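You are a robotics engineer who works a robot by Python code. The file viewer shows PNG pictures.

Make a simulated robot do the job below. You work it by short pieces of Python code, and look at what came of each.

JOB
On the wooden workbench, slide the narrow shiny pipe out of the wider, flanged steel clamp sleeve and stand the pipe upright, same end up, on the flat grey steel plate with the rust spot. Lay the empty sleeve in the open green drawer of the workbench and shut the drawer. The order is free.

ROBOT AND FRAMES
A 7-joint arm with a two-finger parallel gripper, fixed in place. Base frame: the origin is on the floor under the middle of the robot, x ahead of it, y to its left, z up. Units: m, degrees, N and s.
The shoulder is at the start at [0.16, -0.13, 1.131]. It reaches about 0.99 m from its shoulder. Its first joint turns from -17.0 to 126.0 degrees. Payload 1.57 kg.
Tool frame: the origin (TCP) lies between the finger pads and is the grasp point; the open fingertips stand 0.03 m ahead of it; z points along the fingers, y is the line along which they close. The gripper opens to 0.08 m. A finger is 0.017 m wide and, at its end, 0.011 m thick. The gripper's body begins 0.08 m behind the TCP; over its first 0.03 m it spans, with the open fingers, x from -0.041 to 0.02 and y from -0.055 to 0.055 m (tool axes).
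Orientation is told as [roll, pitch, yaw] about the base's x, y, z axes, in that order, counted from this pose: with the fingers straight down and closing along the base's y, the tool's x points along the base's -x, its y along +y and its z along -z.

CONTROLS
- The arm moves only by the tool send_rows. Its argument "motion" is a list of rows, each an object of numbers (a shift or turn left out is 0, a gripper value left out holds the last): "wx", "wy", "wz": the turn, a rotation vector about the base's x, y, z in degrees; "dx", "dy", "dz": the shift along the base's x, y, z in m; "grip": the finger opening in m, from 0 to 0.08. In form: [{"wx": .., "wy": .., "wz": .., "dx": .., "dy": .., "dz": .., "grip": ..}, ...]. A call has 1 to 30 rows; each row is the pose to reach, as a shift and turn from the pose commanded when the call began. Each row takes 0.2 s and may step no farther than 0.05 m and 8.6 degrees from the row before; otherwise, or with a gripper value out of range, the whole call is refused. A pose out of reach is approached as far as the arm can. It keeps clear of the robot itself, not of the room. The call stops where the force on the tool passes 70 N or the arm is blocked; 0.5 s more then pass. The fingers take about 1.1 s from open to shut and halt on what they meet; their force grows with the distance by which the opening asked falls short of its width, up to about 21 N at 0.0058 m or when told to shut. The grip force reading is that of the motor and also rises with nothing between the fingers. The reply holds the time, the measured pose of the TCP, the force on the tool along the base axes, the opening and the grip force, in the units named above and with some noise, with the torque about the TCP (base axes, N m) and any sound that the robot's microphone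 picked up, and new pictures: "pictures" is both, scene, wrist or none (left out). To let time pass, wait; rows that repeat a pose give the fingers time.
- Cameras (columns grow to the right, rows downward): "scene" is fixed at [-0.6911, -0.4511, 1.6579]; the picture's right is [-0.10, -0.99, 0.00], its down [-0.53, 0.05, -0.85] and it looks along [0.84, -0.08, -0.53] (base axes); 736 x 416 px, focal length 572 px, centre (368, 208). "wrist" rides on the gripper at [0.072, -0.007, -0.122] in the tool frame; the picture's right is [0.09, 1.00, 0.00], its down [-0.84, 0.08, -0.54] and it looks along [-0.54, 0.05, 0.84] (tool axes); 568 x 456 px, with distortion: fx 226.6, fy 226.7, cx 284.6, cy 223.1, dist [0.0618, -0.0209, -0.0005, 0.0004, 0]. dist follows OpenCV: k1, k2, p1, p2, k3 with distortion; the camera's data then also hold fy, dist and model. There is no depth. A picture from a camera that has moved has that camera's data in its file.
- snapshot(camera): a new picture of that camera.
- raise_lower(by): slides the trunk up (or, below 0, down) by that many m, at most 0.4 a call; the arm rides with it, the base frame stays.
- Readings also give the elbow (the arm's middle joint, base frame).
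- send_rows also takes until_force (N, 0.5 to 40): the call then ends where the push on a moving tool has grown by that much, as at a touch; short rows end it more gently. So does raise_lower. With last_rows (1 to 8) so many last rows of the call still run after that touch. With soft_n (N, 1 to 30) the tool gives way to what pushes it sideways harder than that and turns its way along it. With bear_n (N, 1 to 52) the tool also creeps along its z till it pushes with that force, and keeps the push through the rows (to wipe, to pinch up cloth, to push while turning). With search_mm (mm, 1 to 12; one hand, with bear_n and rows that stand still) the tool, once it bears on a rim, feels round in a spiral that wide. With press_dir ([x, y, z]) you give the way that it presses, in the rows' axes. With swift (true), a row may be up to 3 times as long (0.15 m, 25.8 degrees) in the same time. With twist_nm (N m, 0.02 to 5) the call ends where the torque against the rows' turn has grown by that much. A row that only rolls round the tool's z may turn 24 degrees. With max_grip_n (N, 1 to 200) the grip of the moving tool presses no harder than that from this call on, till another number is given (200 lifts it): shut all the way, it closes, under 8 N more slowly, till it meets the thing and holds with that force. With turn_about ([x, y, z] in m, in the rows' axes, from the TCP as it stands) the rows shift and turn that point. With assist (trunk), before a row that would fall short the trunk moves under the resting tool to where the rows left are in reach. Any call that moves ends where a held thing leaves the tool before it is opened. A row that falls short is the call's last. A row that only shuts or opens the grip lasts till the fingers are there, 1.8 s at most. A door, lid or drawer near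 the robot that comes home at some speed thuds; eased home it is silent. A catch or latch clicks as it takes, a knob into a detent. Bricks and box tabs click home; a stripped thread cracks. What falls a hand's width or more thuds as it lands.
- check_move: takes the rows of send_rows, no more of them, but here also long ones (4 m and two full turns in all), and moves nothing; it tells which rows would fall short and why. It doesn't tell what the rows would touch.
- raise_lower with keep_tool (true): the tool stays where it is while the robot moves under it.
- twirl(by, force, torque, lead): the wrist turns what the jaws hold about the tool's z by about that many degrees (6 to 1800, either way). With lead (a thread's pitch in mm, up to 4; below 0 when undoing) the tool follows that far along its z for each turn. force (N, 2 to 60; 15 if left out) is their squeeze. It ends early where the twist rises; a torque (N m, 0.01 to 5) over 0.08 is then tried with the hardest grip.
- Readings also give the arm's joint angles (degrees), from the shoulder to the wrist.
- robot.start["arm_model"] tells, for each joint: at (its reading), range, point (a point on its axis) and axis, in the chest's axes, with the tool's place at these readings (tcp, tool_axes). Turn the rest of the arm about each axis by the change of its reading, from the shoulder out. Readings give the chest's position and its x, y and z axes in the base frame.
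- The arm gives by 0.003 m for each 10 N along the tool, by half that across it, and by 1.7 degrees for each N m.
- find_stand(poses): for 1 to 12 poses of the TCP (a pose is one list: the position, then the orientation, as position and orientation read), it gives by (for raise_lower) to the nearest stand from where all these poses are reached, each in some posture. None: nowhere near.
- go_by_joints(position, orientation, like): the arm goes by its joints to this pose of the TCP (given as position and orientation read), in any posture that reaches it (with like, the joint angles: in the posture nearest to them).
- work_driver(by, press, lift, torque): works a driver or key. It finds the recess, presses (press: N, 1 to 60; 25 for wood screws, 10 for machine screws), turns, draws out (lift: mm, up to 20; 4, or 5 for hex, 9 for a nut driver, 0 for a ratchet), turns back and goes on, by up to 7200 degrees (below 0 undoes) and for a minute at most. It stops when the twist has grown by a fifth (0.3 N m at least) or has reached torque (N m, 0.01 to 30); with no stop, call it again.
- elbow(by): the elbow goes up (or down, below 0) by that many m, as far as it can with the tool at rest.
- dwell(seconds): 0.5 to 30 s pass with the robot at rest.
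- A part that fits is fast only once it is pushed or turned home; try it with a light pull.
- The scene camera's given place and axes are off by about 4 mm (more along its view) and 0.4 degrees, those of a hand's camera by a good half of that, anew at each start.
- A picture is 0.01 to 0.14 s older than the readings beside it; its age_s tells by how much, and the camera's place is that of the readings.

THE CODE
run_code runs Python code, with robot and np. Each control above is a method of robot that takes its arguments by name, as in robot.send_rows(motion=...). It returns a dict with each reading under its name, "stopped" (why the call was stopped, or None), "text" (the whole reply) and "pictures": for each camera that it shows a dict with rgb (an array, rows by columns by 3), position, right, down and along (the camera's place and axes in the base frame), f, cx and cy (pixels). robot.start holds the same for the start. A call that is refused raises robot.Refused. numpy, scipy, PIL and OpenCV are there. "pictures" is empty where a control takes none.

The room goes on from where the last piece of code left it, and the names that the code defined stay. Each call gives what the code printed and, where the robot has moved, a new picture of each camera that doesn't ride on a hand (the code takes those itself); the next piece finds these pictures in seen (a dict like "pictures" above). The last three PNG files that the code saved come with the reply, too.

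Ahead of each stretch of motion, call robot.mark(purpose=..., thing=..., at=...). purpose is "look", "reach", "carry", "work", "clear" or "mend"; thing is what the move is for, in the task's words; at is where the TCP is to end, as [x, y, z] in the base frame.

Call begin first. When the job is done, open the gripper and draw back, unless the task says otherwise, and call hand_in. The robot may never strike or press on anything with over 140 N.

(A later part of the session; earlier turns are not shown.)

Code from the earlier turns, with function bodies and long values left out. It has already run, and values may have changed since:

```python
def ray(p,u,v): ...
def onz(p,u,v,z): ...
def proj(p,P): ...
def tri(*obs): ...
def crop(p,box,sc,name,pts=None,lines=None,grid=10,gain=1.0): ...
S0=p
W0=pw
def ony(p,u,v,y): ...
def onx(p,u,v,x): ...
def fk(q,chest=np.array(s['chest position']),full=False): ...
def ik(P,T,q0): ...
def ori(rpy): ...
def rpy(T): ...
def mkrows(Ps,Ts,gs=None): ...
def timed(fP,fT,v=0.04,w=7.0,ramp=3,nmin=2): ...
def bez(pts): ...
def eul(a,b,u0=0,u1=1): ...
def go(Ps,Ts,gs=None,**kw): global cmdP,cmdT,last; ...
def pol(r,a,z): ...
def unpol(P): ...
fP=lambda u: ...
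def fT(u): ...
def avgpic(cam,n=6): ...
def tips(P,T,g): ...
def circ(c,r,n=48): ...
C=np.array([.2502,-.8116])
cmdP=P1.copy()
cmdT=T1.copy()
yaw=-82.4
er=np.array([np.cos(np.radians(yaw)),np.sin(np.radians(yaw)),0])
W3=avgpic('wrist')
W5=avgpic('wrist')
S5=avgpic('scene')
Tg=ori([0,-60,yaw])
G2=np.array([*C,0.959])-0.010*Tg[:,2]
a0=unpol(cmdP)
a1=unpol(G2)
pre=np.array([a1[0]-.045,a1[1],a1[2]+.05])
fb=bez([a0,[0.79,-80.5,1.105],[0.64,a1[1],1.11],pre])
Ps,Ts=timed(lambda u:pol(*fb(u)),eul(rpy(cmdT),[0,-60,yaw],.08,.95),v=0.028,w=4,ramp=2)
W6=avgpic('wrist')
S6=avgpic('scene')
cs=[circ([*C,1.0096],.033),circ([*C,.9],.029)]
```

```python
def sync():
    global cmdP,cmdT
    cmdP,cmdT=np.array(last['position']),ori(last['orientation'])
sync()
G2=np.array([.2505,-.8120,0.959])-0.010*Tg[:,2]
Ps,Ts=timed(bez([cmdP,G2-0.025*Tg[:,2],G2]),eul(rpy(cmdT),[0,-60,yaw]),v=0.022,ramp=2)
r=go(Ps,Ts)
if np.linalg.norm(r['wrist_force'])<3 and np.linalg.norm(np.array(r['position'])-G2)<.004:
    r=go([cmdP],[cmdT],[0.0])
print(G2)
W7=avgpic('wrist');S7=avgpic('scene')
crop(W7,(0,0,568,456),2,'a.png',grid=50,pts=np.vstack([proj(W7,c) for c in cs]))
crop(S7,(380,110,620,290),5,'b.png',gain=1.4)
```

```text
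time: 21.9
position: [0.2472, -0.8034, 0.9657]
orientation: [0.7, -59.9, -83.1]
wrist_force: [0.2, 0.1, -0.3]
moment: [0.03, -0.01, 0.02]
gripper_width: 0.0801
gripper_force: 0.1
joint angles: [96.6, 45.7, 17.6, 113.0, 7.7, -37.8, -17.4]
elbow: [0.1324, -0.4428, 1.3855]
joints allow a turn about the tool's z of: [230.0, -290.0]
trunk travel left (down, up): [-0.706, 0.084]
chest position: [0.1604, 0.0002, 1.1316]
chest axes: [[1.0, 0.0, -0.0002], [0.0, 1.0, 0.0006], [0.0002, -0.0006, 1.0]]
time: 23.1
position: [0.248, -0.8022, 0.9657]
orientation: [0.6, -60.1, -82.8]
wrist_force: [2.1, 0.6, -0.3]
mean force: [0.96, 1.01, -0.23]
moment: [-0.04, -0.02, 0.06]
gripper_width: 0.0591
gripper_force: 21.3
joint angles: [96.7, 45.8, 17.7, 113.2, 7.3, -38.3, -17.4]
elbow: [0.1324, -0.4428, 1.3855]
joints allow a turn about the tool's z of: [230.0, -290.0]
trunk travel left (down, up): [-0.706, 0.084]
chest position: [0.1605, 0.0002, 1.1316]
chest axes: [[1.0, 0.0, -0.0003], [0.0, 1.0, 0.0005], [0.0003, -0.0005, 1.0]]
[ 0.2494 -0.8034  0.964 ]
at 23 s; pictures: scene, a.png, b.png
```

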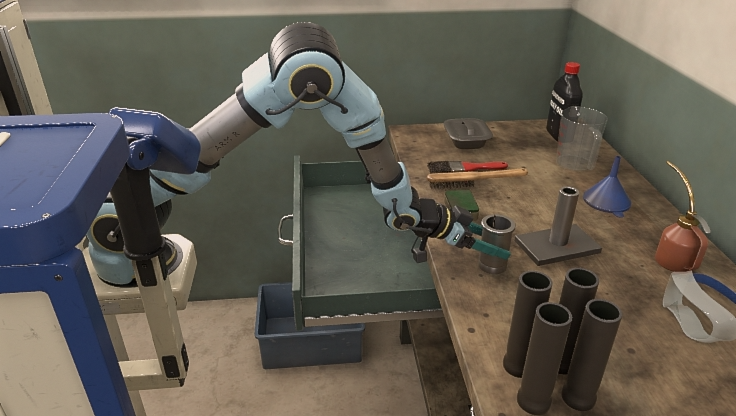

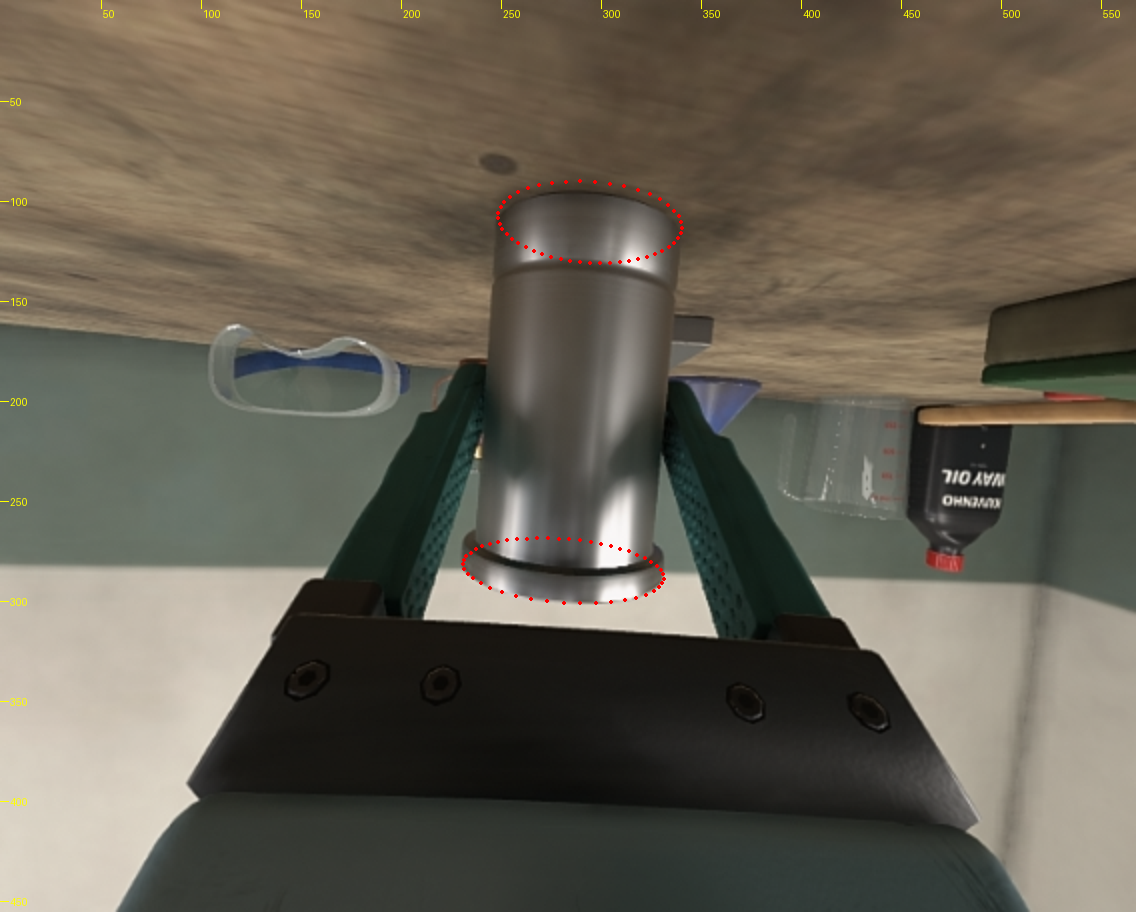

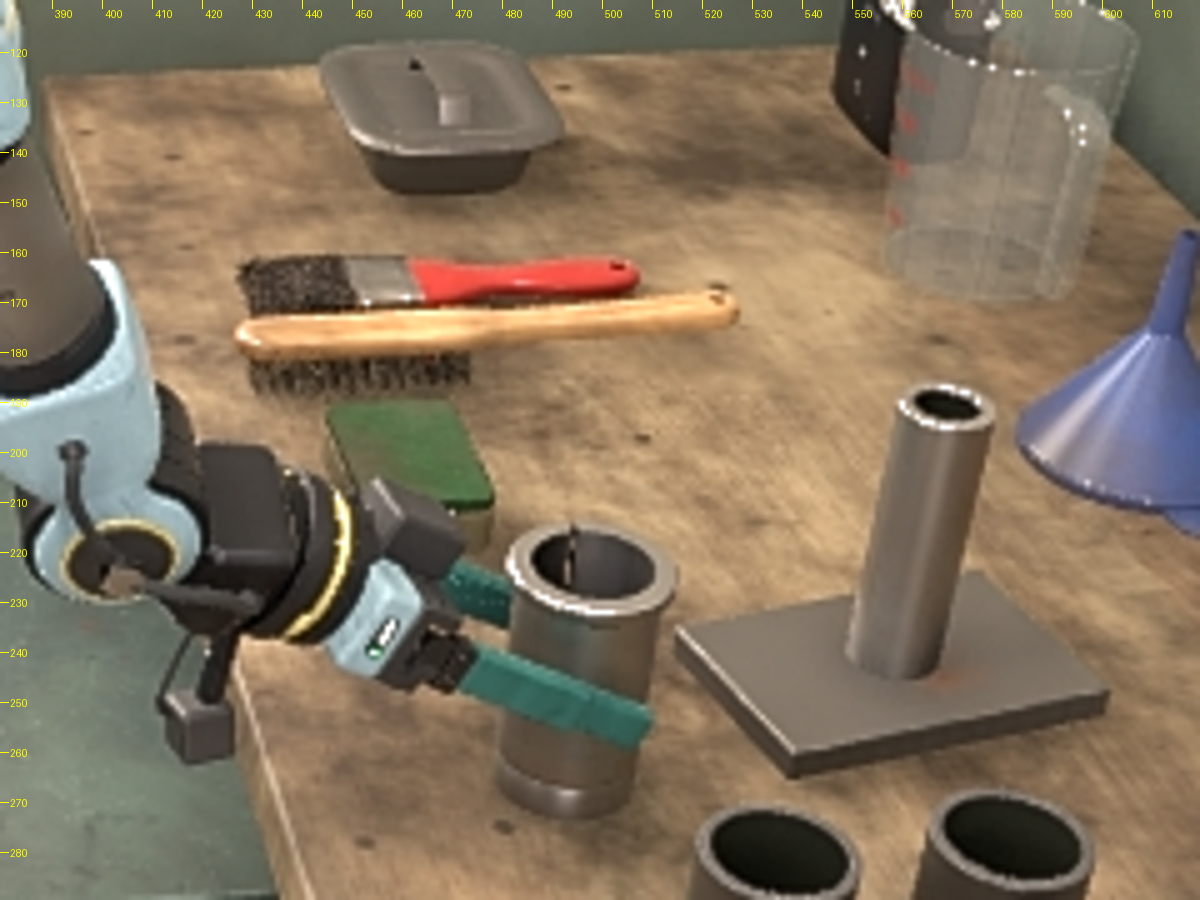

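```python
sync()
Pg,Tgr=cmdP.copy(),cmdT.copy()
Cs=np.array([.2495,-.8125])
slv=np.vstack([circ([*Cs,.901],.028,24),circ([*Cs,.917],.030,24),circ([*Cs,1.002],.0335,24),circ([*Cs,1.0095],.0335,24)])
slvT=(slv-Pg)@Tgr
def boxpts(x,y,z,n=5): return np.array([[a,b,c] for a in np.linspace(*x,n) for b in np.linspace(*y,n) for c in np.linspace(*z,n)])
def hand(g): return np.vstack([boxpts((-.045,.025),(-.06,.06),(-.12,-.08)),boxpts((-.05,.05),(-.06,.06),(-.27,-.12),7),boxpts((.06,.10),(-.03,.02),(-.16,-.11))])
def fingers(g): return np.vstack([boxpts((-.0085,.0085),(g/2,g/2+.011),(-.08,.03)),boxpts((-.0085,.0085),(-g/2-.011,-g/2),(-.08,.03))])
obs={'bench':([-.5,-1.4,.866],[1.0,-.685,.901]),'front':([.255,-.405,.74],[.891,-.38,.862]),'near':([.262,-.70,.74],[.275,-.39,.833]),'floor':([.262,-.70,.73],[.885,-.39,.755]),'sponge':([.38,-.85,.9],[.5,-.75,.935]),'pipe':([.28,-1,.9],[.325,-.955,1.046])}
def clr(pts,obs):
    return {k:round(float(np.linalg.norm(np.maximum(0,np.maximum(np.array(a)-pts,pts-np.array(b))),axis=1).min()),3) for k,(a,b) in obs.items()}
L=np.array([.47,-.515,.815])
Ps,Ts=timed(bez([cmdP,cmdP+[0,0,.09],[.40,-.58,1.08],[L[0],L[1],.99],L]),eul(rpy(cmdT),[0,28,-90],.08,.85),v=0.03,w=6.5,ramp=3)
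for P,T in zip(Ps,Ts):
    a=clr(P+slvT@T.T,obs);b=clr(P+np.vstack([hand(.06),fingers(.06)])@T.T,obs)
    print(P,rpy(T).round(0),min(a.items(),key=lambda x:x[1]),min(b.items(),key=lambda x:x[1]))
print(robot.check_move(motion=mkrows(Ps+[L-[0,0,.035]],Ts+[Ts[-1]]))['text'])
```

```text
[ 0.2482 -0.802   0.9705] [  1. -60. -83.] ('bench', 0.005) ('bench', 0.044)
[ 0.2505 -0.7985  0.984 ] [  1. -60. -83.] ('bench', 0.018) ('bench', 0.057)
[ 0.2574 -0.7886  0.9996] [  1. -57. -83.] ('bench', 0.032) ('bench', 0.075)
[ 0.268  -0.7736  1.0127] [  1. -51. -84.] ('bench', 0.042) ('bench', 0.086)
[ 0.2814 -0.7546  1.0231] [  0. -45. -84.] ('bench', 0.05) ('sponge', 0.083)
[ 0.2971 -0.7328  1.0306] [  0. -38. -85.] ('bench', 0.055) ('sponge', 0.079)
[ 0.3137 -0.71    1.035 ] [  0. -33. -85.] ('bench', 0.059) ('sponge', 0.082)
[ 0.3306 -0.687   1.0366] [  0. -27. -86.] ('bench', 0.06) ('sponge', 0.091)
[ 0.3477 -0.6641  1.0353] [  0. -21. -86.] ('bench', 0.068) ('sponge', 0.103)
[ 0.3648 -0.6416  1.0313] [  0. -15. -86.] ('bench', 0.083) ('bench', 0.106)
[ 0.3817 -0.6197  1.0243] [  0. -10. -87.] ('bench', 0.099) ('bench', 0.107)
[ 0.3982 -0.5987  1.0141] [  0.  -4. -87.] ('bench', 0.102) ('bench', 0.112)
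[ 0.4139 -0.5792  1.0005] [  0.   3. -88.] ('bench', 0.093) ('bench', 0.119)
[ 0.4283 -0.5617  0.9834] [  0.   9. -88.] ('bench', 0.088) ('bench', 0.129)
[ 0.4408 -0.5469  0.9629] [  0.  15. -89.] ('bench', 0.09) ('bench', 0.14)
[ 0.4513 -0.535   0.9392] [  0.  21. -89.] ('front', 0.078) ('front', 0.123)
[ 0.4593 -0.5261  0.9133] [  0.  27. -90.] ('front', 0.059) ('bench', 0.104)
[ 0.4649 -0.5202  0.8859] [  0.  28. -90.] ('front', 0.051) ('bench', 0.093)
[ 0.4683 -0.5167  0.8578] [  0.  28. -90.] ('front', 0.047) ('floor', 0.072)
[ 0.4697 -0.5153  0.834 ] [  0.  28. -90.] ('floor', 0.036) ('floor', 0.049)
[ 0.47   -0.515   0.8198] [  0.  28. -90.] ('floor', 0.022) ('floor', 0.034)
[ 0.47  -0.515  0.815] [  0.  28. -90.] ('floor', 0.017) ('floor', 0.03)
every row is in reach
at 23 s; pictures: scene
```

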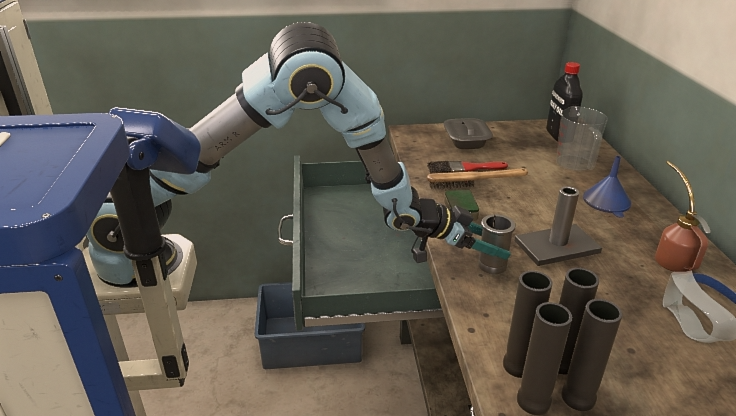

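```python
L=np.array([.47,-.52,.822])
Ps,Ts=timed(bez([cmdP,cmdP+[0,0,.09],[.40,-.58,1.07],[L[0],L[1],.99],L]),eul(rpy(cmdT),[0,28,-90],.08,.85),v=0.03,w=6.5,ramp=3)
robot.mark(purpose='carry',thing='empty clamp sleeve, to lie in the green drawer',at=[.47,-.52,.797])
r=go(Ps,Ts)
W8=avgpic('wrist');S8=avgpic('scene')
Pm,Tm=np.array(r['position']),ori(r['orientation'])
crop(W8,(0,0,568,456),2,'a.png',grid=50,pts=proj(W8,Pm+slvT@Tm.T),gain=1.3)
crop(S8,(265,140,465,340),6,'b.png',gain=1.4,pts=proj(S8,Pm+slvT@Tm.T))
```

```text
time: 27.7
position: [0.4697, -0.5199, 0.8209]
orientation: [-0.1, 27.8, -90.2]
wrist_force: [-0.3, -1.0, -6.5]
moment: [-0.06, 0.0, -0.02]
gripper_width: 0.0591
gripper_force: 20.5
joint angles: [41.8, 61.9, -24.2, 90.0, 39.8, 64.2, 3.2]
elbow: [0.4262, -0.3889, 1.2883]
joints allow a turn about the tool's z of: [180.0, -250.0]
trunk travel left (down, up): [-0.706, 0.084]
chest position: [0.1609, 0.0001, 1.1318]
chest axes: [[1.0, 0.0, -0.0006], [0.0, 1.0, 0.0006], [0.0006, -0.0006, 1.0]]
at 28 s; pictures: scene, a.png, b.png
```

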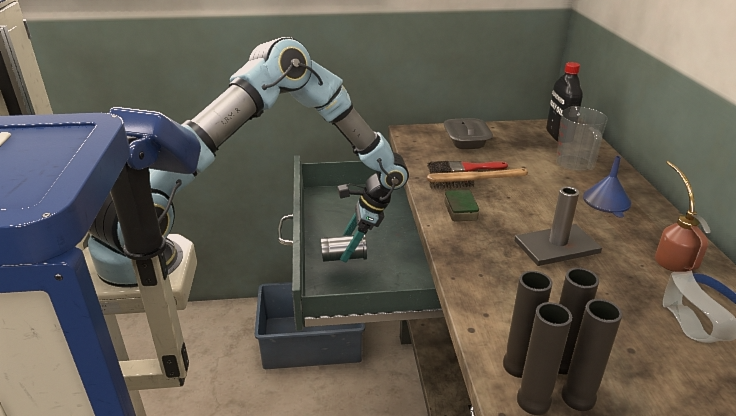

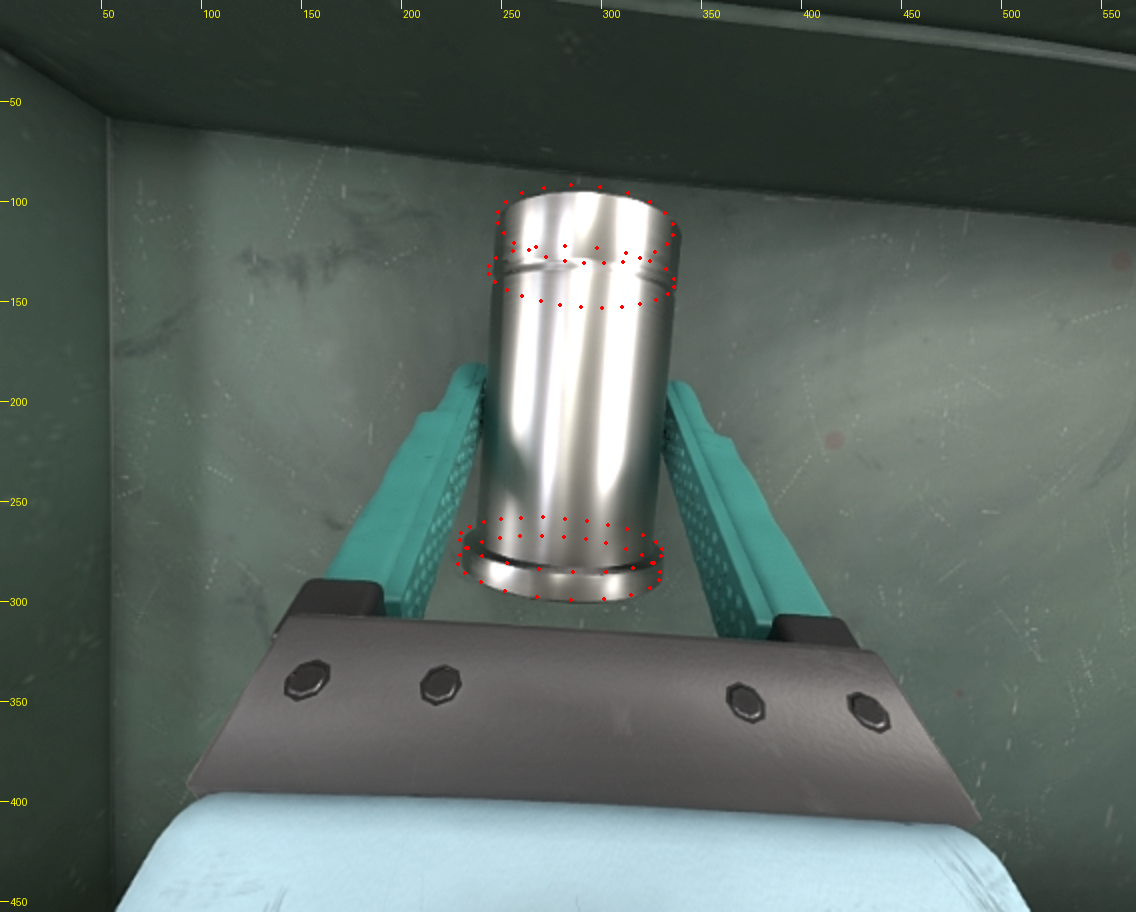

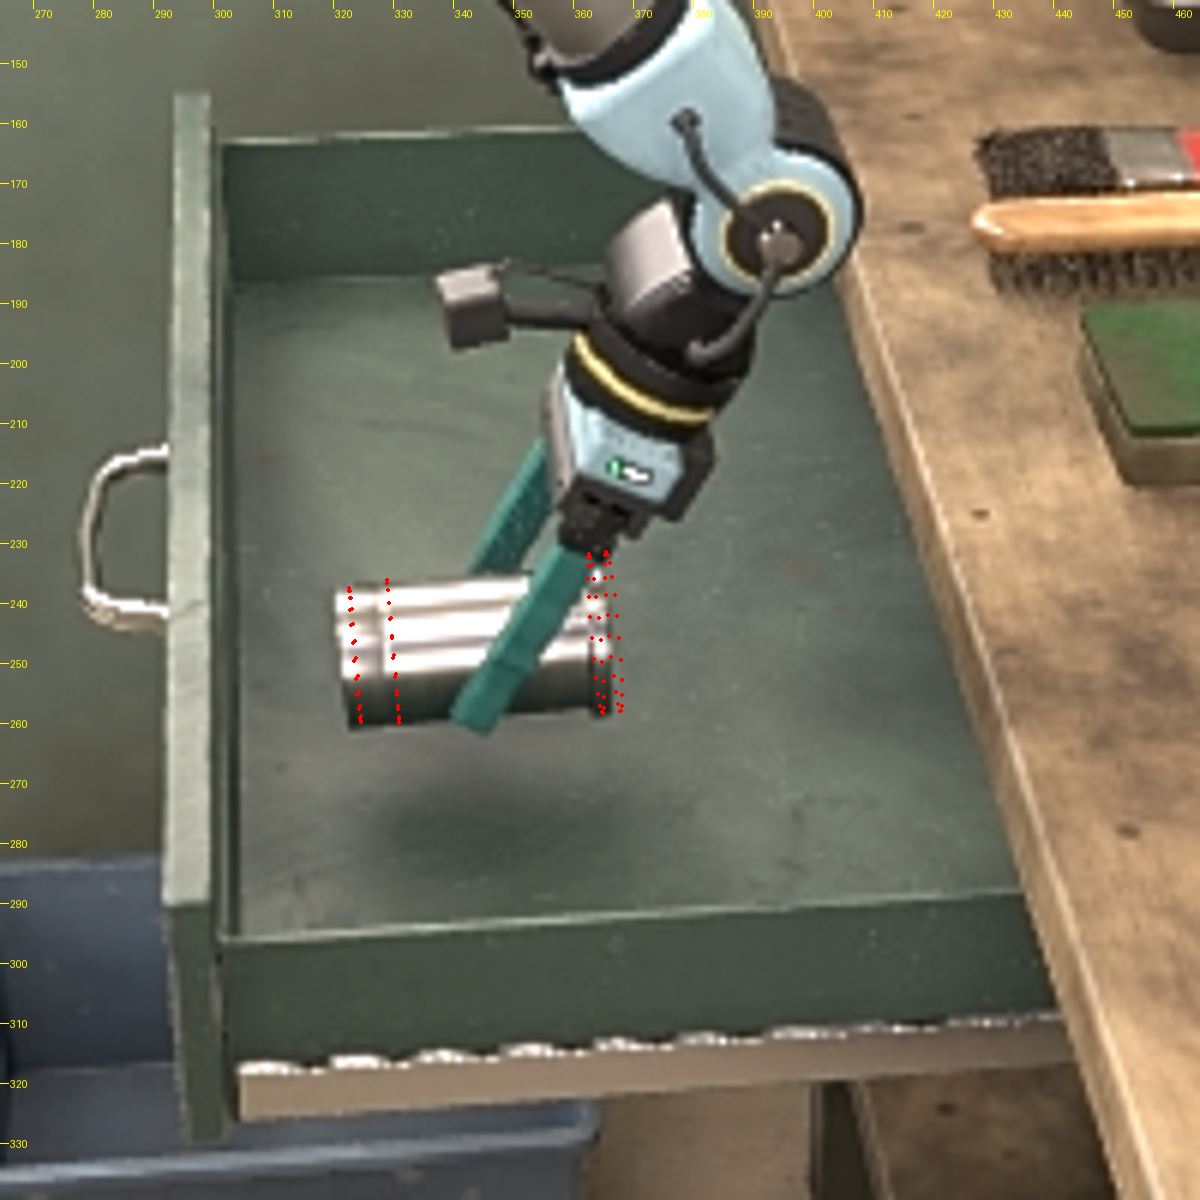

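```python
f1=tri((S0,343.3,237.8),(W8,417,220));f2=tri((S0,308.5,215.7),(W8,560,130));print(f1,f2)
zf=max(f1[0][2],f2[0][2]);low=(Pm+slvT@Tm.T)[:,2].reshape(4,-1).min(1);print(low)
gap=low.min()-zf;print(gap)
zs=list(np.arange(.005,gap-.004,.005));z=zs[-1] if zs else 0
zs+=list(np.arange(z+.0025,gap+.012,.002))
r=go([cmdP-[0,0,z] for z in zs],[cmdT]*len(zs),until_force=6)
W9=avgpic('wrist');S9=avgpic('scene')
crop(W9,(0,0,568,456),2,'a.png',grid=50,gain=1.3)
crop(S9,(265,140,465,340),6,'b.png',gain=1.4)
```

```text
(array([ 0.6013, -0.5151,  0.7447]), [0.0032568749074129186, 0.0032568749074130946]) (array([ 0.7414, -0.4179,  0.7312]), [0.0019200737218200484, 0.0019200737218201783])
[0.7802 0.7788 0.7784 0.7787]
0.03368296893687639
time: 30.0
position: [0.4707, -0.5207, 0.7919]
orientation: [-0.1, 27.8, -90.2]
wrist_force: [1.1, 0.2, -5.7]
moment: [-0.04, -0.01, 0.01]
gripper_width: 0.0591
gripper_force: 21.3
joint angles: [42.0, 65.2, -24.0, 88.5, 41.5, 62.9, 2.1]
elbow: [0.4325, -0.3979, 1.2654]
joints allow a turn about the tool's z of: [180.0, -250.0]
trunk travel left (down, up): [-0.706, 0.084]
chest position: [0.1602, -0.0003, 1.1304]
chest axes: [[1.0, 0.0, -0.0006], [0.0, 1.0, 0.0006], [0.0006, -0.0006, 1.0]]
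stopped in row 9: the force on the tool changed by as much as was asked; the commanded pose now lies on the row's line, as far along as the tool got
STOPPED stopped in row 9: the force on the tool changed by as much as was asked; the commanded pose now lies on the row's line, as far along as the tool got
at 30 s; pictures: scene, a.png, b.png
```

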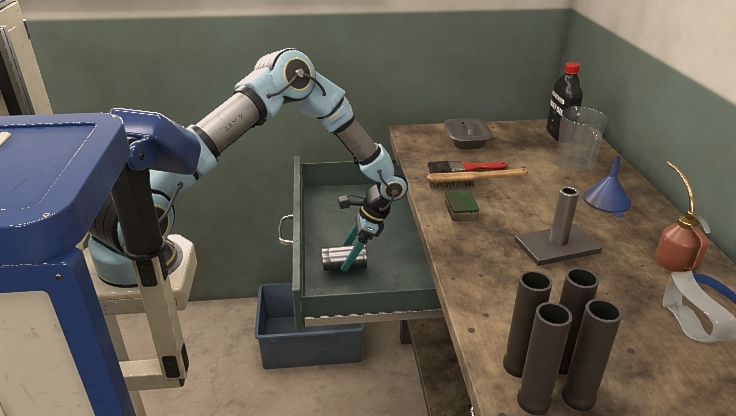

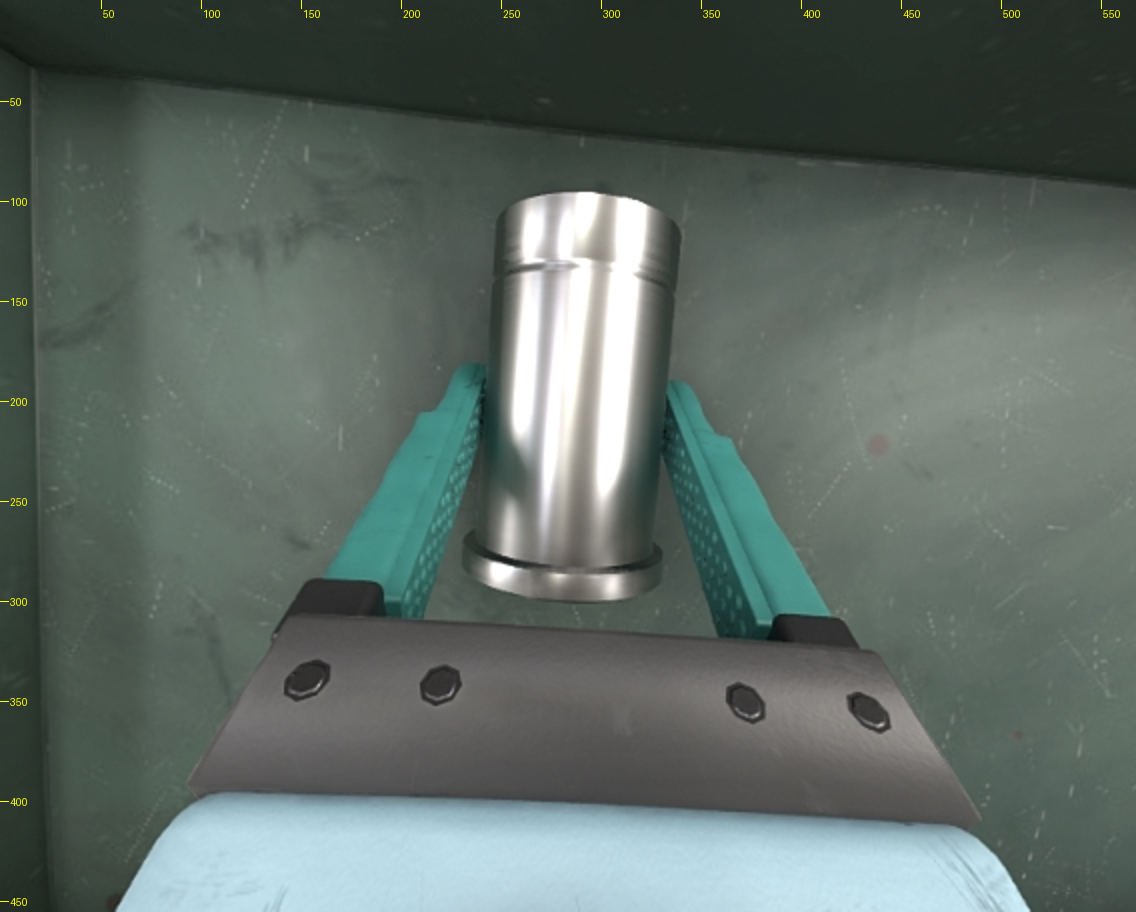

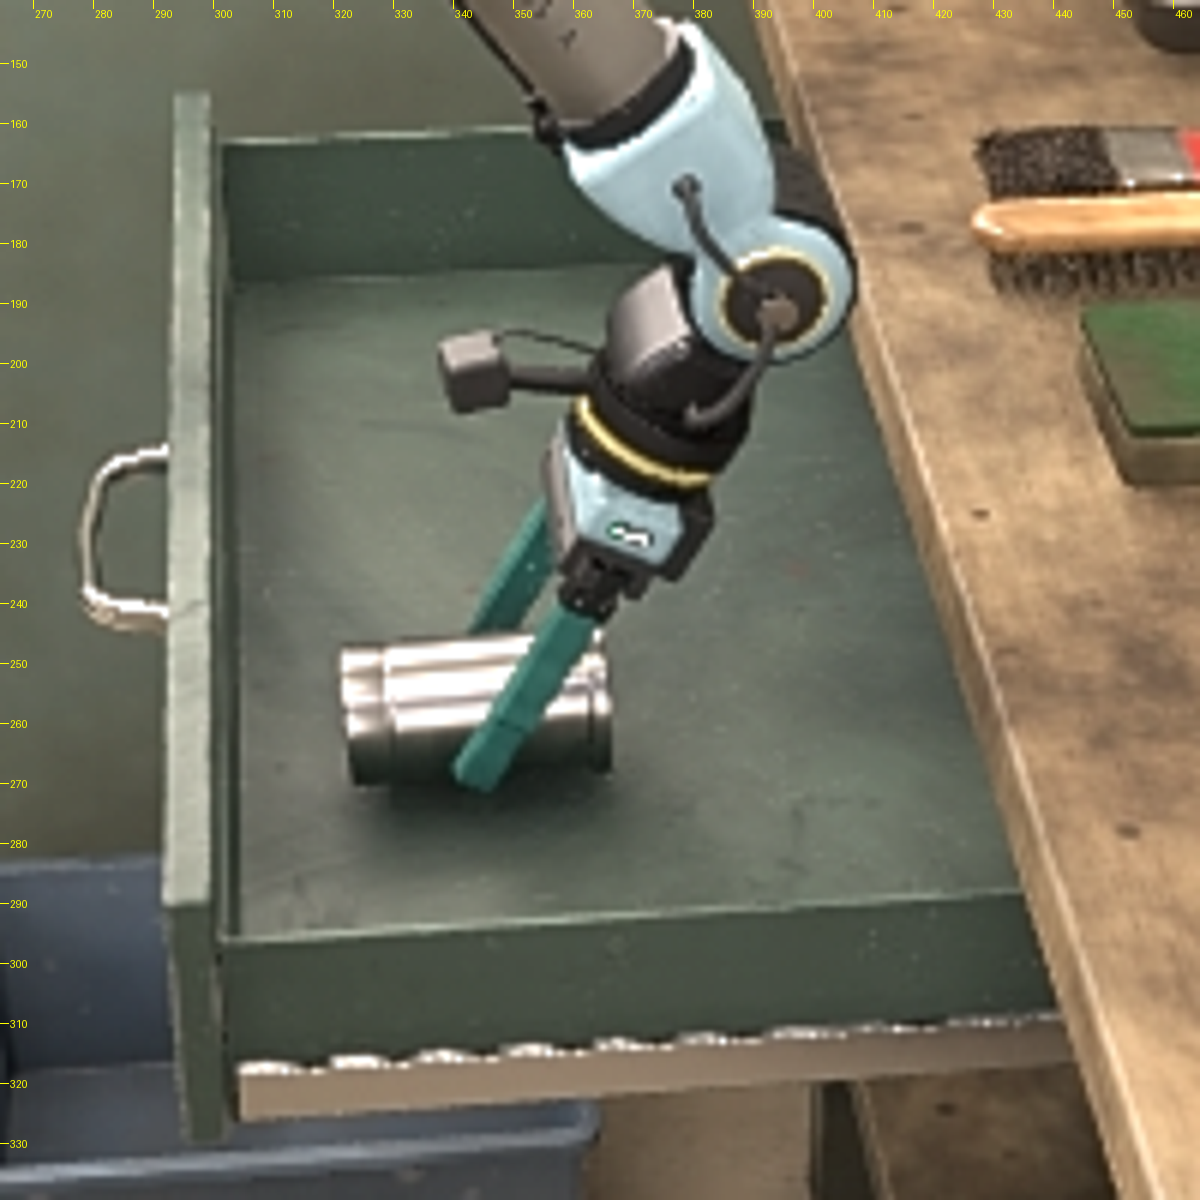

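```python
print('leg',onz(S0,400.5,343,0),onz(S0,411,343,0),onz(W0,140,120,0),onz(W0,142,128,0))
obs2={k:obs[k] for k in('bench','front','near','floor')}
obs2['handle']=([.505,-.38,.795],[.64,-.338,.812])
def plan(xp,pit,yw):
    Tp=ori([0,pit,yw]);tipc=np.array([xp,-.362,.834]);Q=tipc-Tp@[-.0085,0,.03]
    fP=bez([cmdP,cmdP+[0,-.01,.16],[.5*(xp+.47),-.42,1.0],[Q[0],Q[1]+.035,.96],Q])
    Ps,Ts=timed(fP,eul(rpy(cmdT),[0,pit,yw],.1,.88),v=.035,w=7,ramp=2.5)
    return Ps,Ts,Q,Tp
for a in [(.572,-50,-90),(.572,-50,-70),(.55,-55,-60)]:
    Ps,Ts,Q,Tp=plan(*a);print(a,len(Ps),Q)
    ext=[Q-[0,y,0] for y in(.09,.18,.27,.37)]
    q=np.array(last['joint angles'])
    for i,(P,T) in enumerate(zip(Ps+ext,Ts+[Tp]*4)):
        q,e=ik(P,T,q)
        b=clr(P+np.vstack([hand(.06),fingers(.02)])@T.T,obs2)
        if a[2]==-90 or i%3==0:print(P,q.round(0),round(e,1),min(b.items(),key=lambda x:x[1]))
    print(robot.check_move(motion=mkrows(Ps+ext,Ts+[Tp]*4))['text'])
```

```text
leg [ 0.9142 -0.7409 -0.    ] [ 0.9101 -0.7823  0.    ] [ 0.9029 -0.749   0.    ] [ 0.9403 -0.7489  0.    ]
(0.572, -50, -90) 17 [ 0.572  -0.3336  0.8468]
[ 0.4707 -0.521   0.7987] [ 42.  65. -24.  88.  41.  63.   2.] 0.0 ('floor', 0.013)
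[ 0.4713 -0.5211  0.819 ] [ 41.  63. -25.  89.  41.  65.   3.] 0.0 ('floor', 0.034)
[ 0.4739 -0.5173  0.8526] [ 40.  59. -26.  91.  39.  66.   4.] 0.0 ('floor', 0.067)
[ 0.4788 -0.508   0.8836] [ 35.  52. -28.  98.  39.  60.   5.] 0.0 ('front', 0.085)
[ 0.4856 -0.4943  0.909 ] [ 30.  47. -31. 104.  38.  53.   7.] 0.0 ('front', 0.077)
[ 0.4939 -0.477   0.9287] [ 23.  42. -33. 110.  37.  46.  11.] 0.0 ('front', 0.071)
[ 0.5032 -0.457   0.943 ] [ 15.  38. -36. 115.  36.  39.  15.] 0.0 ('front', 0.067)
[ 0.5132 -0.4355  0.952 ] [  6.  36. -40. 119.  35.  32.  21.] 0.0 ('front', 0.064)
[ 0.5235 -0.4134  0.9558] [ -4.  36. -45. 123.  33.  25.  27.] 0.0 ('front', 0.063)
[ 0.5337 -0.3917  0.9547] [-14.  39. -51. 126.  33.  20.  33.] 0.0 ('front', 0.062)
[ 0.5435 -0.3714  0.9487] [-15.  37. -43. 127.  -6.  14.  77.] 0.0 ('front', 0.056)
[ 0.5524 -0.3538  0.938 ] [-15.  38. -35. 128. -48.  17. 124.] 0.0 ('front', 0.049)
[ 0.5601 -0.3399  0.9227] [-15.  41. -29. 128. -67.  24. 148.] 0.0 ('front', 0.042)
[ 0.5662 -0.331   0.9029] [-15.  46. -24. 126. -76.  32. 161.] 0.0 ('front', 0.034)
[ 0.5709 -0.3283  0.8733] [-15.  52. -22. 124. -79.  34. 168.] 0.0 ('front', 0.023)
[ 0.5719 -0.3317  0.8533] [-15.  55. -22. 123. -80.  33. 171.] 0.0 ('handle', 0.016)
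[ 0.572  -0.3336  0.8468] [-15.  56. -22. 122. -81.  32. 172.] 0.0 ('handle', 0.009)
[ 0.572  -0.4236  0.8468] [-15.  63. -37. 119. -86.  17. 172.] 3.0 ('front', 0.0)
[ 0.572  -0.5136  0.8468] [  10.   57.  -21.  113. -104.   30.  172.] 0.0 ('front', 0.002)
[ 0.572  -0.6036  0.8468] [  18.   61.  -24.  104. -106.   24.  167.] 0.0 ('front', 0.016)
[ 0.572  -0.7036  0.8468] [ 26.  66. -27.  90. -99.  17. 154.] 0.0 ('bench', 0.0)
every row is in reach
(0.572, -50, -70) 17 [ 0.5623 -0.3353  0.8468]
[ 0.4707 -0.5211  0.7989] [ 42.  65. -24.  88.  41.  63.   2.] 0.0 ('floor', 0.013)
[ 0.4789 -0.5076  0.8848] [ 35.  52. -28.  98.  38.  59.   4.] 0.0 ('front', 0.084)
[ 0.5018 -0.4569  0.9432] [ 17.  38. -35. 115.  34.  38.   9.] 0.0 ('front', 0.066)
[ 0.5293 -0.3925  0.9547] [ -8.  34. -44. 129.  32.  14.  20.] 0.0 ('front', 0.062)
[ 0.5522 -0.3416  0.9231] [-13.  38. -28. 136.  64. -21.  -0.] 0.0 ('front', 0.038)
[ 0.5622 -0.3334  0.8535] [-12.  53. -20. 134.  56. -38.  18.] 0.0 ('front', 0.013)
[ 0.5623 -0.5153  0.8468] [ 13.  56. -23. 123.  30. -36.  20.] 0.0 ('front', 0.0)
every row is in reach
(0.55, -55, -60) 19 [ 0.5353 -0.3365  0.8442]
[ 0.4707 -0.521   0.7985] [ 42.  65. -24.  88.  41.  63.   2.] 0.0 ('floor', 0.013)
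[ 0.476  -0.5102  0.8782] [ 36.  53. -28.  97.  38.  60.   3.] 0.0 ('front', 0.086)
[ 0.4898 -0.4699  0.9348] [ 21.  39. -33. 113.  34.  40.   5.] 0.0 ('front', 0.067)
[ 0.5068 -0.4152  0.9556] [  3.  31. -38. 129.  32.  16.   9.] 0.0 ('front', 0.063)
[ 0.5222 -0.3635  0.943 ] [-11.  33. -36. 140.  36. -13.  15.] 0.0 ('front', 0.051)
[ 0.5325 -0.333   0.8992] [-15.  48. -26. 145.  39. -46.  27.] 0.0 ('front', 0.024)
[ 0.5353 -0.3365  0.8442] [-13.  59. -22. 141.  38. -53.  33.] 0.0 ('front', 0.008)
[ 0.5353 -0.6065  0.8442] [ 21.  63. -32. 119.   1. -47.  35.] 0.0 ('front', 0.028)
every row is in reach
at 30 s; pictures: scene
```

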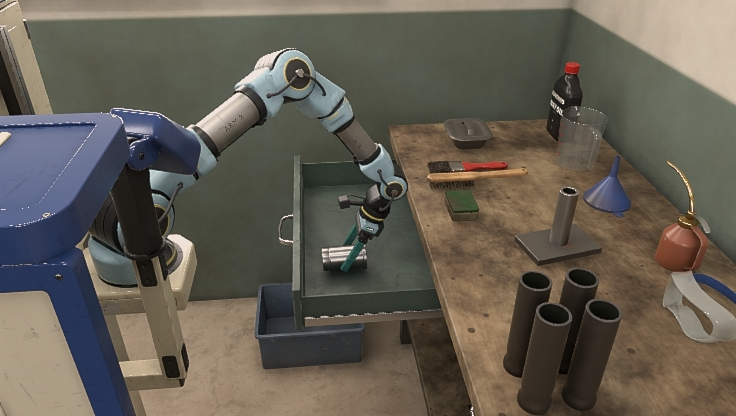

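```python
print('handle ends',onz(S0,292.3,214.5,.803),onz(S0,292.3,242.5,.803),onz(S0,278,230,.803),ony(W0,71,49.5,-.383))
def plan(xp,pit,yw):
    Tp=ori([0,pit,yw]);tipc=np.array([xp,-.368,.808]);Q=tipc-Tp@[-.0085,0,.03]
    fP=bez([cmdP,cmdP+[0,-.015,.19],[.47+.35*(xp-.47),-.42,1.0],[Q[0],Q[1]+.07,.98],Q])
    Ps,Ts=timed(fP,eul(rpy(cmdT),[0,pit,yw],.1,.9),v=.035,w=7,ramp=2.5)
    return Ps,Ts,Q,Tp
for a in [(.68,-65,-90)]:
    Ps,Ts,Q,Tp=plan(*a);print(a,len(Ps),Q)
    ext=[Q-[0,y,0] for y in(.09,.18,.27,.39)]
    q=np.array(last['joint angles'])
    for i,(P,T) in enumerate(zip(Ps+ext,Ts+[Tp]*4)):
        q,e=ik(P,T,q)
        b=clr(P+np.vstack([hand(.06),fingers(.02)])@T.T,obs2)
        print(P,rpy(T).round(0),q.round(0),round(e,1),min(b.items(),key=lambda x:x[1]))
    c=robot.check_move(motion=mkrows(Ps+ext,Ts+[Tp]*4));print({k:v for k,v in c.items() if k!='pictures'})
```

```text
handle ends [ 0.6438 -0.3753  0.803 ] [ 0.5112 -0.3768  0.803 ] [ 0.5718 -0.3386  0.803 ] [ 0.6405 -0.383   0.8   ]
(0.68, -65, -90) 20 [ 0.68   -0.3372  0.813 ]
[ 0.4707 -0.5212  0.7986] [ -0.  28. -90.] [ 42.  65. -24.  88.  41.  63.   2.] 0.0 ('floor', 0.013)
[ 0.4713 -0.5219  0.8188] [ -0.  28. -90.] [ 41.  63. -25.  89.  40.  65.   3.] 0.0 ('floor', 0.033)
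[ 0.4742 -0.52    0.8522] [ -0.  28. -90.] [ 40.  59. -26.  90.  39.  67.   4.] 0.0 ('floor', 0.067)
[ 0.48   -0.5138  0.8832] [ -0.  22. -90.] [ 37.  53. -28.  95.  39.  62.   5.] 0.0 ('front', 0.089)
[ 0.4885 -0.5034  0.9088] [ -0.  16. -90.] [ 31.  48. -30. 101.  38.  56.   7.] 0.0 ('front', 0.085)
[ 0.4995 -0.4897  0.9292] [ -0.   9. -90.] [ 25.  44. -33. 106.  37.  50.  11.] 0.0 ('front', 0.082)
[ 0.5126 -0.4731  0.9448] [ -0.   2. -90.] [ 18.  40. -36. 110.  36.  43.  15.] 0.0 ('front', 0.079)
[ 0.5277 -0.4544  0.956 ] [ -0.  -5. -90.] [ 10.  38. -39. 114.  34.  37.  21.] 0.0 ('front', 0.077)
[ 0.5443 -0.4343  0.9629] [ -0. -11. -90.] [ -0.  38. -44. 117.  32.  31.  27.] 0.0 ('front', 0.075)
[ 0.562  -0.4135  0.9657] [ -0. -18. -90.] [-10.  40. -49. 118.  31.  27.  34.] 0.0 ('front', 0.073)
[ 0.5804 -0.3928  0.9646] [ -0. -25. -90.] [-15.  41. -47. 119.  15.  22.  54.] 0.0 ('front', 0.072)
[ 0.599  -0.373   0.9594] [ -0. -32. -90.] [-15.  40. -39. 118. -18.  21.  91.] 0.0 ('front', 0.067)
[ 0.6172 -0.3552  0.9503] [ -0. -38. -90.] [-15.  42. -33. 117. -42.  25. 119.] 0.0 ('front', 0.061)
[ 0.6343 -0.3401  0.937 ] [ -0. -45. -90.] [-15.  45. -27. 114. -55.  32. 135.] 0.0 ('front', 0.054)
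[ 0.6498 -0.3288  0.9195] [ -0. -52. -90.] [-15.  50. -23. 111. -62.  40. 145.] 0.0 ('front', 0.046)
[ 0.6629 -0.3223  0.8975] [ -0. -58. -90.] [-15.  56. -20. 107. -67.  47. 152.] 0.0 ('front', 0.038)
[ 0.6728 -0.3216  0.8706] [  0. -65. -90.] [-15.  62. -18. 102. -69.  53. 157.] 0.0 ('front', 0.028)
[ 0.6787 -0.3281  0.8382] [  0. -65. -90.] [-14.  67. -18.  99. -70.  53. 158.] 0.0 ('handle', 0.019)
[ 0.6799 -0.3347  0.8192] [  0. -65. -90.] [-13.  70. -18.  97. -70.  52. 159.] 0.0 ('front', 0.015)
[ 0.68   -0.3372  0.813 ] [  0. -65. -90.] [-13.  70. -18.  96. -70.  52. 160.] 0.0 ('front', 0.012)
[ 0.68   -0.4272  0.813 ] [  0. -65. -90.] [ -6.  72. -22.  95. -76.  45. 160.] 0.0 ('front', 0.0)
[ 0.68   -0.5172  0.813 ] [  0. -65. -90.] [  1.  74. -26.  90. -81.  40. 158.] 0.0 ('front', 0.0)
[ 0.68   -0.6072  0.813 ] [  0. -65. -90.] [ 10.  77. -28.  81. -83.  35. 154.] 0.0 ('front', 0.0)
[ 0.68   -0.7272  0.813 ] [  0. -65. -90.] [ 24.  83. -27.  63. -80.  33. 140.] 0.0 ('bench', 0.011)
{'stopped': None, 'text': 'every row is in reach', 'every row is in reach': ''}
at 30 s; pictures: scene
```

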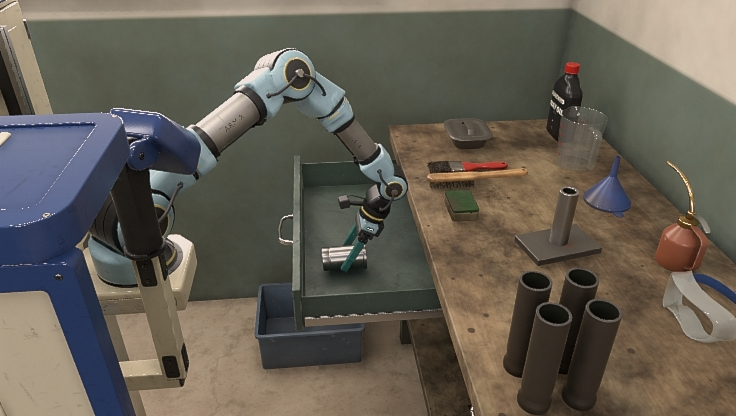

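```python
def plan(xp,pit,yw):
    Tp=ori([0,pit,yw]);tipc=np.array([xp,-.366,.812]);Q=tipc-Tp@[-.0085,0,.03]
    fP=bez([cmdP,cmdP+[0,-.015,.19],[.47+.35*(xp-.47),-.42,.985],[Q[0],Q[1]+.045,.965],Q])
    Ps,Ts=timed(fP,eul(rpy(cmdT),[0,pit,yw],.1,.85),v=.033,w=7,ramp=2.5)
    return Ps,Ts,Q,Tp
for a in [(.475,-45,-90),(.475,-62,-90)]:
    Ps,Ts,Q,Tp=plan(*a);print(a,len(Ps),Q)
    ys=np.linspace(0,.385,9)[1:]
    ext=[Q-[0,y,0] for y in ys];eT=[ori([0,a[1]+(-65-a[1])*min(1,y/.3),-90]) for y in ys]
    q=np.array(last['joint angles'])
    for i,(P,T) in enumerate(zip(Ps+ext,Ts+eT)):
        q,e=ik(P,T,q)
        b=clr(P+np.vstack([hand(.06),fingers(.01)])@T.T,obs2)
        print(P,rpy(T).round(0),q.round(0),round(e,1),min(b.items(),key=lambda x:x[1]))
    c=robot.check_move(motion=mkrows(Ps+ext,Ts+eT));print(c['text'])
```

```text
(0.475, -45, -90) 17 [ 0.475  -0.3388  0.8272]
[ 0.4707 -0.5212  0.7985] [ -0.  28. -90.] [ 42.  65. -24.  88.  41.  63.   2.] 0.0 ('floor', 0.013)
[ 0.4707 -0.5219  0.8182] [ -0.  28. -90.] [ 42.  63. -25.  89.  41.  65.   3.] 0.0 ('floor', 0.033)
[ 0.4708 -0.5202  0.8511] [ -0.  28. -90.] [ 41.  59. -26.  91.  39.  67.   4.] 0.0 ('floor', 0.066)
[ 0.4709 -0.5135  0.8834] [ -0.  23. -90.] [ 37.  53. -28.  96.  39.  63.   4.] 0.0 ('front', 0.089)
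[ 0.471  -0.5006  0.9122] [ -0.  16. -90.] [ 32.  47. -31. 103.  38.  56.   6.] 0.0 ('front', 0.083)
[ 0.4713 -0.483   0.9333] [ -0.   9. -90.] [ 26.  41. -33. 111.  37.  48.   8.] 0.0 ('front', 0.078)
[ 0.4717 -0.462   0.9475] [ -0.   2. -90.] [ 19.  36. -36. 117.  36.  39.  11.] 0.0 ('front', 0.073)
[ 0.4721 -0.4389  0.9552] [ -0.  -5. -90.] [ 11.  33. -40. 124.  34.  30.  16.] 0.0 ('front', 0.069)
[ 0.4725 -0.4149  0.9572] [ -0. -12. -90.] [  1.  32. -44. 130.  33.  22.  21.] 0.0 ('front', 0.065)
[ 0.473  -0.3915  0.9538] [ -0. -19. -90.] [-10.  33. -49. 135.  34.  14.  26.] 0.0 ('front', 0.061)
[ 0.4735 -0.37    0.9451] [ -0. -26. -90.] [-15.  34. -46. 139.  -5.   6.  71.] 0.0 ('front', 0.053)
[ 0.474  -0.3517  0.9313] [ -0. -33. -90.] [-15.  35. -37. 141. -87.  12. 161.] 0.0 ('front', 0.044)
[ 0.4744 -0.3383  0.9121] [ -0. -40. -90.] [ 36.  38.  27. 142. -99.  56. 172.] 0.0 ('front', 0.035)
[ 0.4747 -0.3309  0.8856] [ -0. -45. -90.] [  57.   65.   56.  141. -107.   94.  172.] 0.0 ('front', 0.023)
[ 0.475  -0.3323  0.8527] [ -0. -45. -90.] [  59.   73.   55.  139. -113.   99.  172.] 0.0 ('handle', 0.019)
[ 0.475  -0.3368  0.8335] [ -0. -45. -90.] [  59.   76.   53.  138. -116.   99.  172.] 0.0 ('handle', 0.014)
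[ 0.475  -0.3388  0.8272] [ -0. -45. -90.] [  59.   76.   52.  138. -117.   99.  172.] 0.0 ('front', 0.014)
[ 0.475  -0.3869  0.8272] [  0. -48. -90.] [  62.   74.   48.  136. -122.   97.  168.] 0.0 ('front', 0.0)
[ 0.475  -0.435   0.8272] [  0. -51. -90.] [  65.   72.   45.  133. -126.   95.  165.] 0.0 ('front', 0.0)
[ 0.475  -0.4832  0.8272] [ -0. -55. -90.] [  68.   71.   42.  129. -131.   92.  161.] 0.0 ('front', 0.0)
[ 0.475  -0.5313  0.8272] [  0. -58. -90.] [  69.   70.   39.  125. -135.   89.  159.] 0.0 ('front', 0.0)
[ 0.475  -0.5794  0.8272] [  0. -61. -90.] [  71.   70.   36.  120. -138.   86.  156.] 0.0 ('front', 0.0)
[ 0.475  -0.6275  0.8272] [ -0. -64. -90.] [  72.   71.   33.  114. -142.   84.  154.] 0.0 ('front', 0.016)
[ 0.475  -0.6757  0.8272] [  0. -65. -90.] [  73.   71.   32.  108. -144.   78.  151.] 0.0 ('floor', 0.028)
[ 0.475  -0.7238  0.8272] [  0. -65. -90.] [  75.   72.   31.  101. -145.   72.  148.] 0.0 ('bench', 0.01)
every row is in reach
(0.475, -62, -90) 20 [ 0.475  -0.3355  0.8186]
[ 0.4707 -0.5212  0.7983] [ -0.  28. -90.] [ 42.  65. -24.  88.  41.  63.   2.] 0.0 ('floor', 0.013)
[ 0.4707 -0.5219  0.8174] [ -0.  28. -90.] [ 42.  63. -25.  89.  41.  65.   3.] 0.0 ('floor', 0.032)
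[ 0.4707 -0.5204  0.8493] [ -0.  28. -90.] [ 41.  59. -26.  91.  39.  67.   4.] 0.0 ('floor', 0.064)
[ 0.4708 -0.5147  0.8791] [ -0.  23. -90.] [ 37.  54. -28.  96.  39.  62.   4.] 0.0 ('front', 0.09)
[ 0.471  -0.5054  0.9034] [ -0.  16. -90.] [ 33.  48. -30. 103.  38.  55.   5.] 0.0 ('front', 0.085)
[ 0.4712 -0.493   0.9226] [ -0.   9. -90.] [ 28.  43. -33. 109.  38.  48.   7.] 0.0 ('front', 0.081)
[ 0.4714 -0.478   0.9372] [ -0.   2. -90.] [ 22.  39. -35. 115.  37.  40.   9.] 0.0 ('front', 0.078)
[ 0.4717 -0.461   0.9475] [ -0.  -4. -90.] [ 14.  35. -38. 121.  36.  32.  13.] 0.0 ('front', 0.074)
[ 0.472  -0.4428  0.9539] [ -0. -11. -90.] [  6.  33. -42. 126.  35.  24.  17.] 0.0 ('front', 0.07)
[ 0.4723 -0.4238  0.9566] [ -0. -18. -90.] [ -3.  33. -47. 131.  35.  16.  21.] 0.0 ('front', 0.067)
[ 0.4727 -0.4047  0.9558] [ -0. -25. -90.] [-13.  35. -52. 135.  36.  10.  26.] 0.0 ('front', 0.063)
[ 0.4731 -0.3863  0.9517] [ -0. -31. -90.] [ -1.  29. -29. 139. 100. -16. -35.] 0.0 ('front', 0.06)
[ 0.4735 -0.3692  0.9441] [ -0. -38. -90.] [ -6.  32. -27. 141.  87. -23. -15.] 0.0 ('front', 0.053)
[ 0.4738 -0.354   0.9333] [ -0. -45. -90.] [-10.  36. -25. 142.  83. -30.  -3.] 0.0 ('front', 0.045)
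[ 0.4742 -0.3416  0.919 ] [ -0. -52. -90.] [-15.  43. -23. 142.  84. -37.   5.] 0.0 ('front', 0.038)
[ 0.4745 -0.3326  0.9012] [ -0. -59. -90.] [-15.  49. -18. 140.  86. -45.  10.] 0.0 ('front', 0.031)
[ 0.4748 -0.3274  0.8752] [  0. -62. -90.] [-15.  55. -15. 138.  87. -49.  14.] 0.0 ('front', 0.023)
[ 0.475  -0.3295  0.8434] [  0. -62. -90.] [-14.  61. -14. 135.  85. -49.  18.] 0.0 ('handle', 0.017)
[ 0.475  -0.3337  0.8247] [  0. -62. -90.] [-14.  64. -14. 134.  84. -49.  20.] 0.0 ('handle', 0.014)
[ 0.475  -0.3355  0.8186] [  0. -62. -90.] [-13.  65. -14. 133.  83. -49.  21.] 0.0 ('front', 0.014)
[ 0.475  -0.3836  0.8186] [ -0. -62. -90.] [ -9.  66. -18. 132.  76. -48.  23.] 0.0 ('front', 0.0)
[ 0.475  -0.4318  0.8186] [  0. -63. -90.] [ -4.  67. -21. 130.  68. -47.  24.] 0.0 ('front', 0.0)
[ 0.475  -0.4799  0.8186] [ -0. -63. -90.] [  1.  68. -24. 128.  62. -47.  25.] 0.0 ('front', 0.0)
[ 0.475  -0.528   0.8186] [  0. -64. -90.] [  6.  69. -27. 124.  57. -45.  24.] 0.0 ('front', 0.0)
[ 0.475  -0.5761  0.8186] [  0. -64. -90.] [ 11.  70. -29. 119.  52. -44.  24.] 0.0 ('front', 0.0)
[ 0.475  -0.6243  0.8186] [  0. -65. -90.] [ 16.  71. -31. 114.  49. -42.  23.] 0.0 ('front', 0.005)
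[ 0.475  -0.6724  0.8186] [  0. -65. -90.] [ 20.  73. -33. 108.  46. -39.  22.] 0.0 ('floor', 0.019)
[ 0.475  -0.7205  0.8186] [  0. -65. -90.] [ 25.  74. -34. 101.  44. -35.  20.] 0.0 ('bench', 0.018)
would fall short: row 16, 17, 18, 19, 20 (row 16: joint 6, 7 at its end (1 is at the shoulder); short by 0.008 m and 3.0 degrees; another posture of the arm reaches the last pose; with assist the robot looks for a place from which the rows are in reach)
at 30 s; pictures: scene
```

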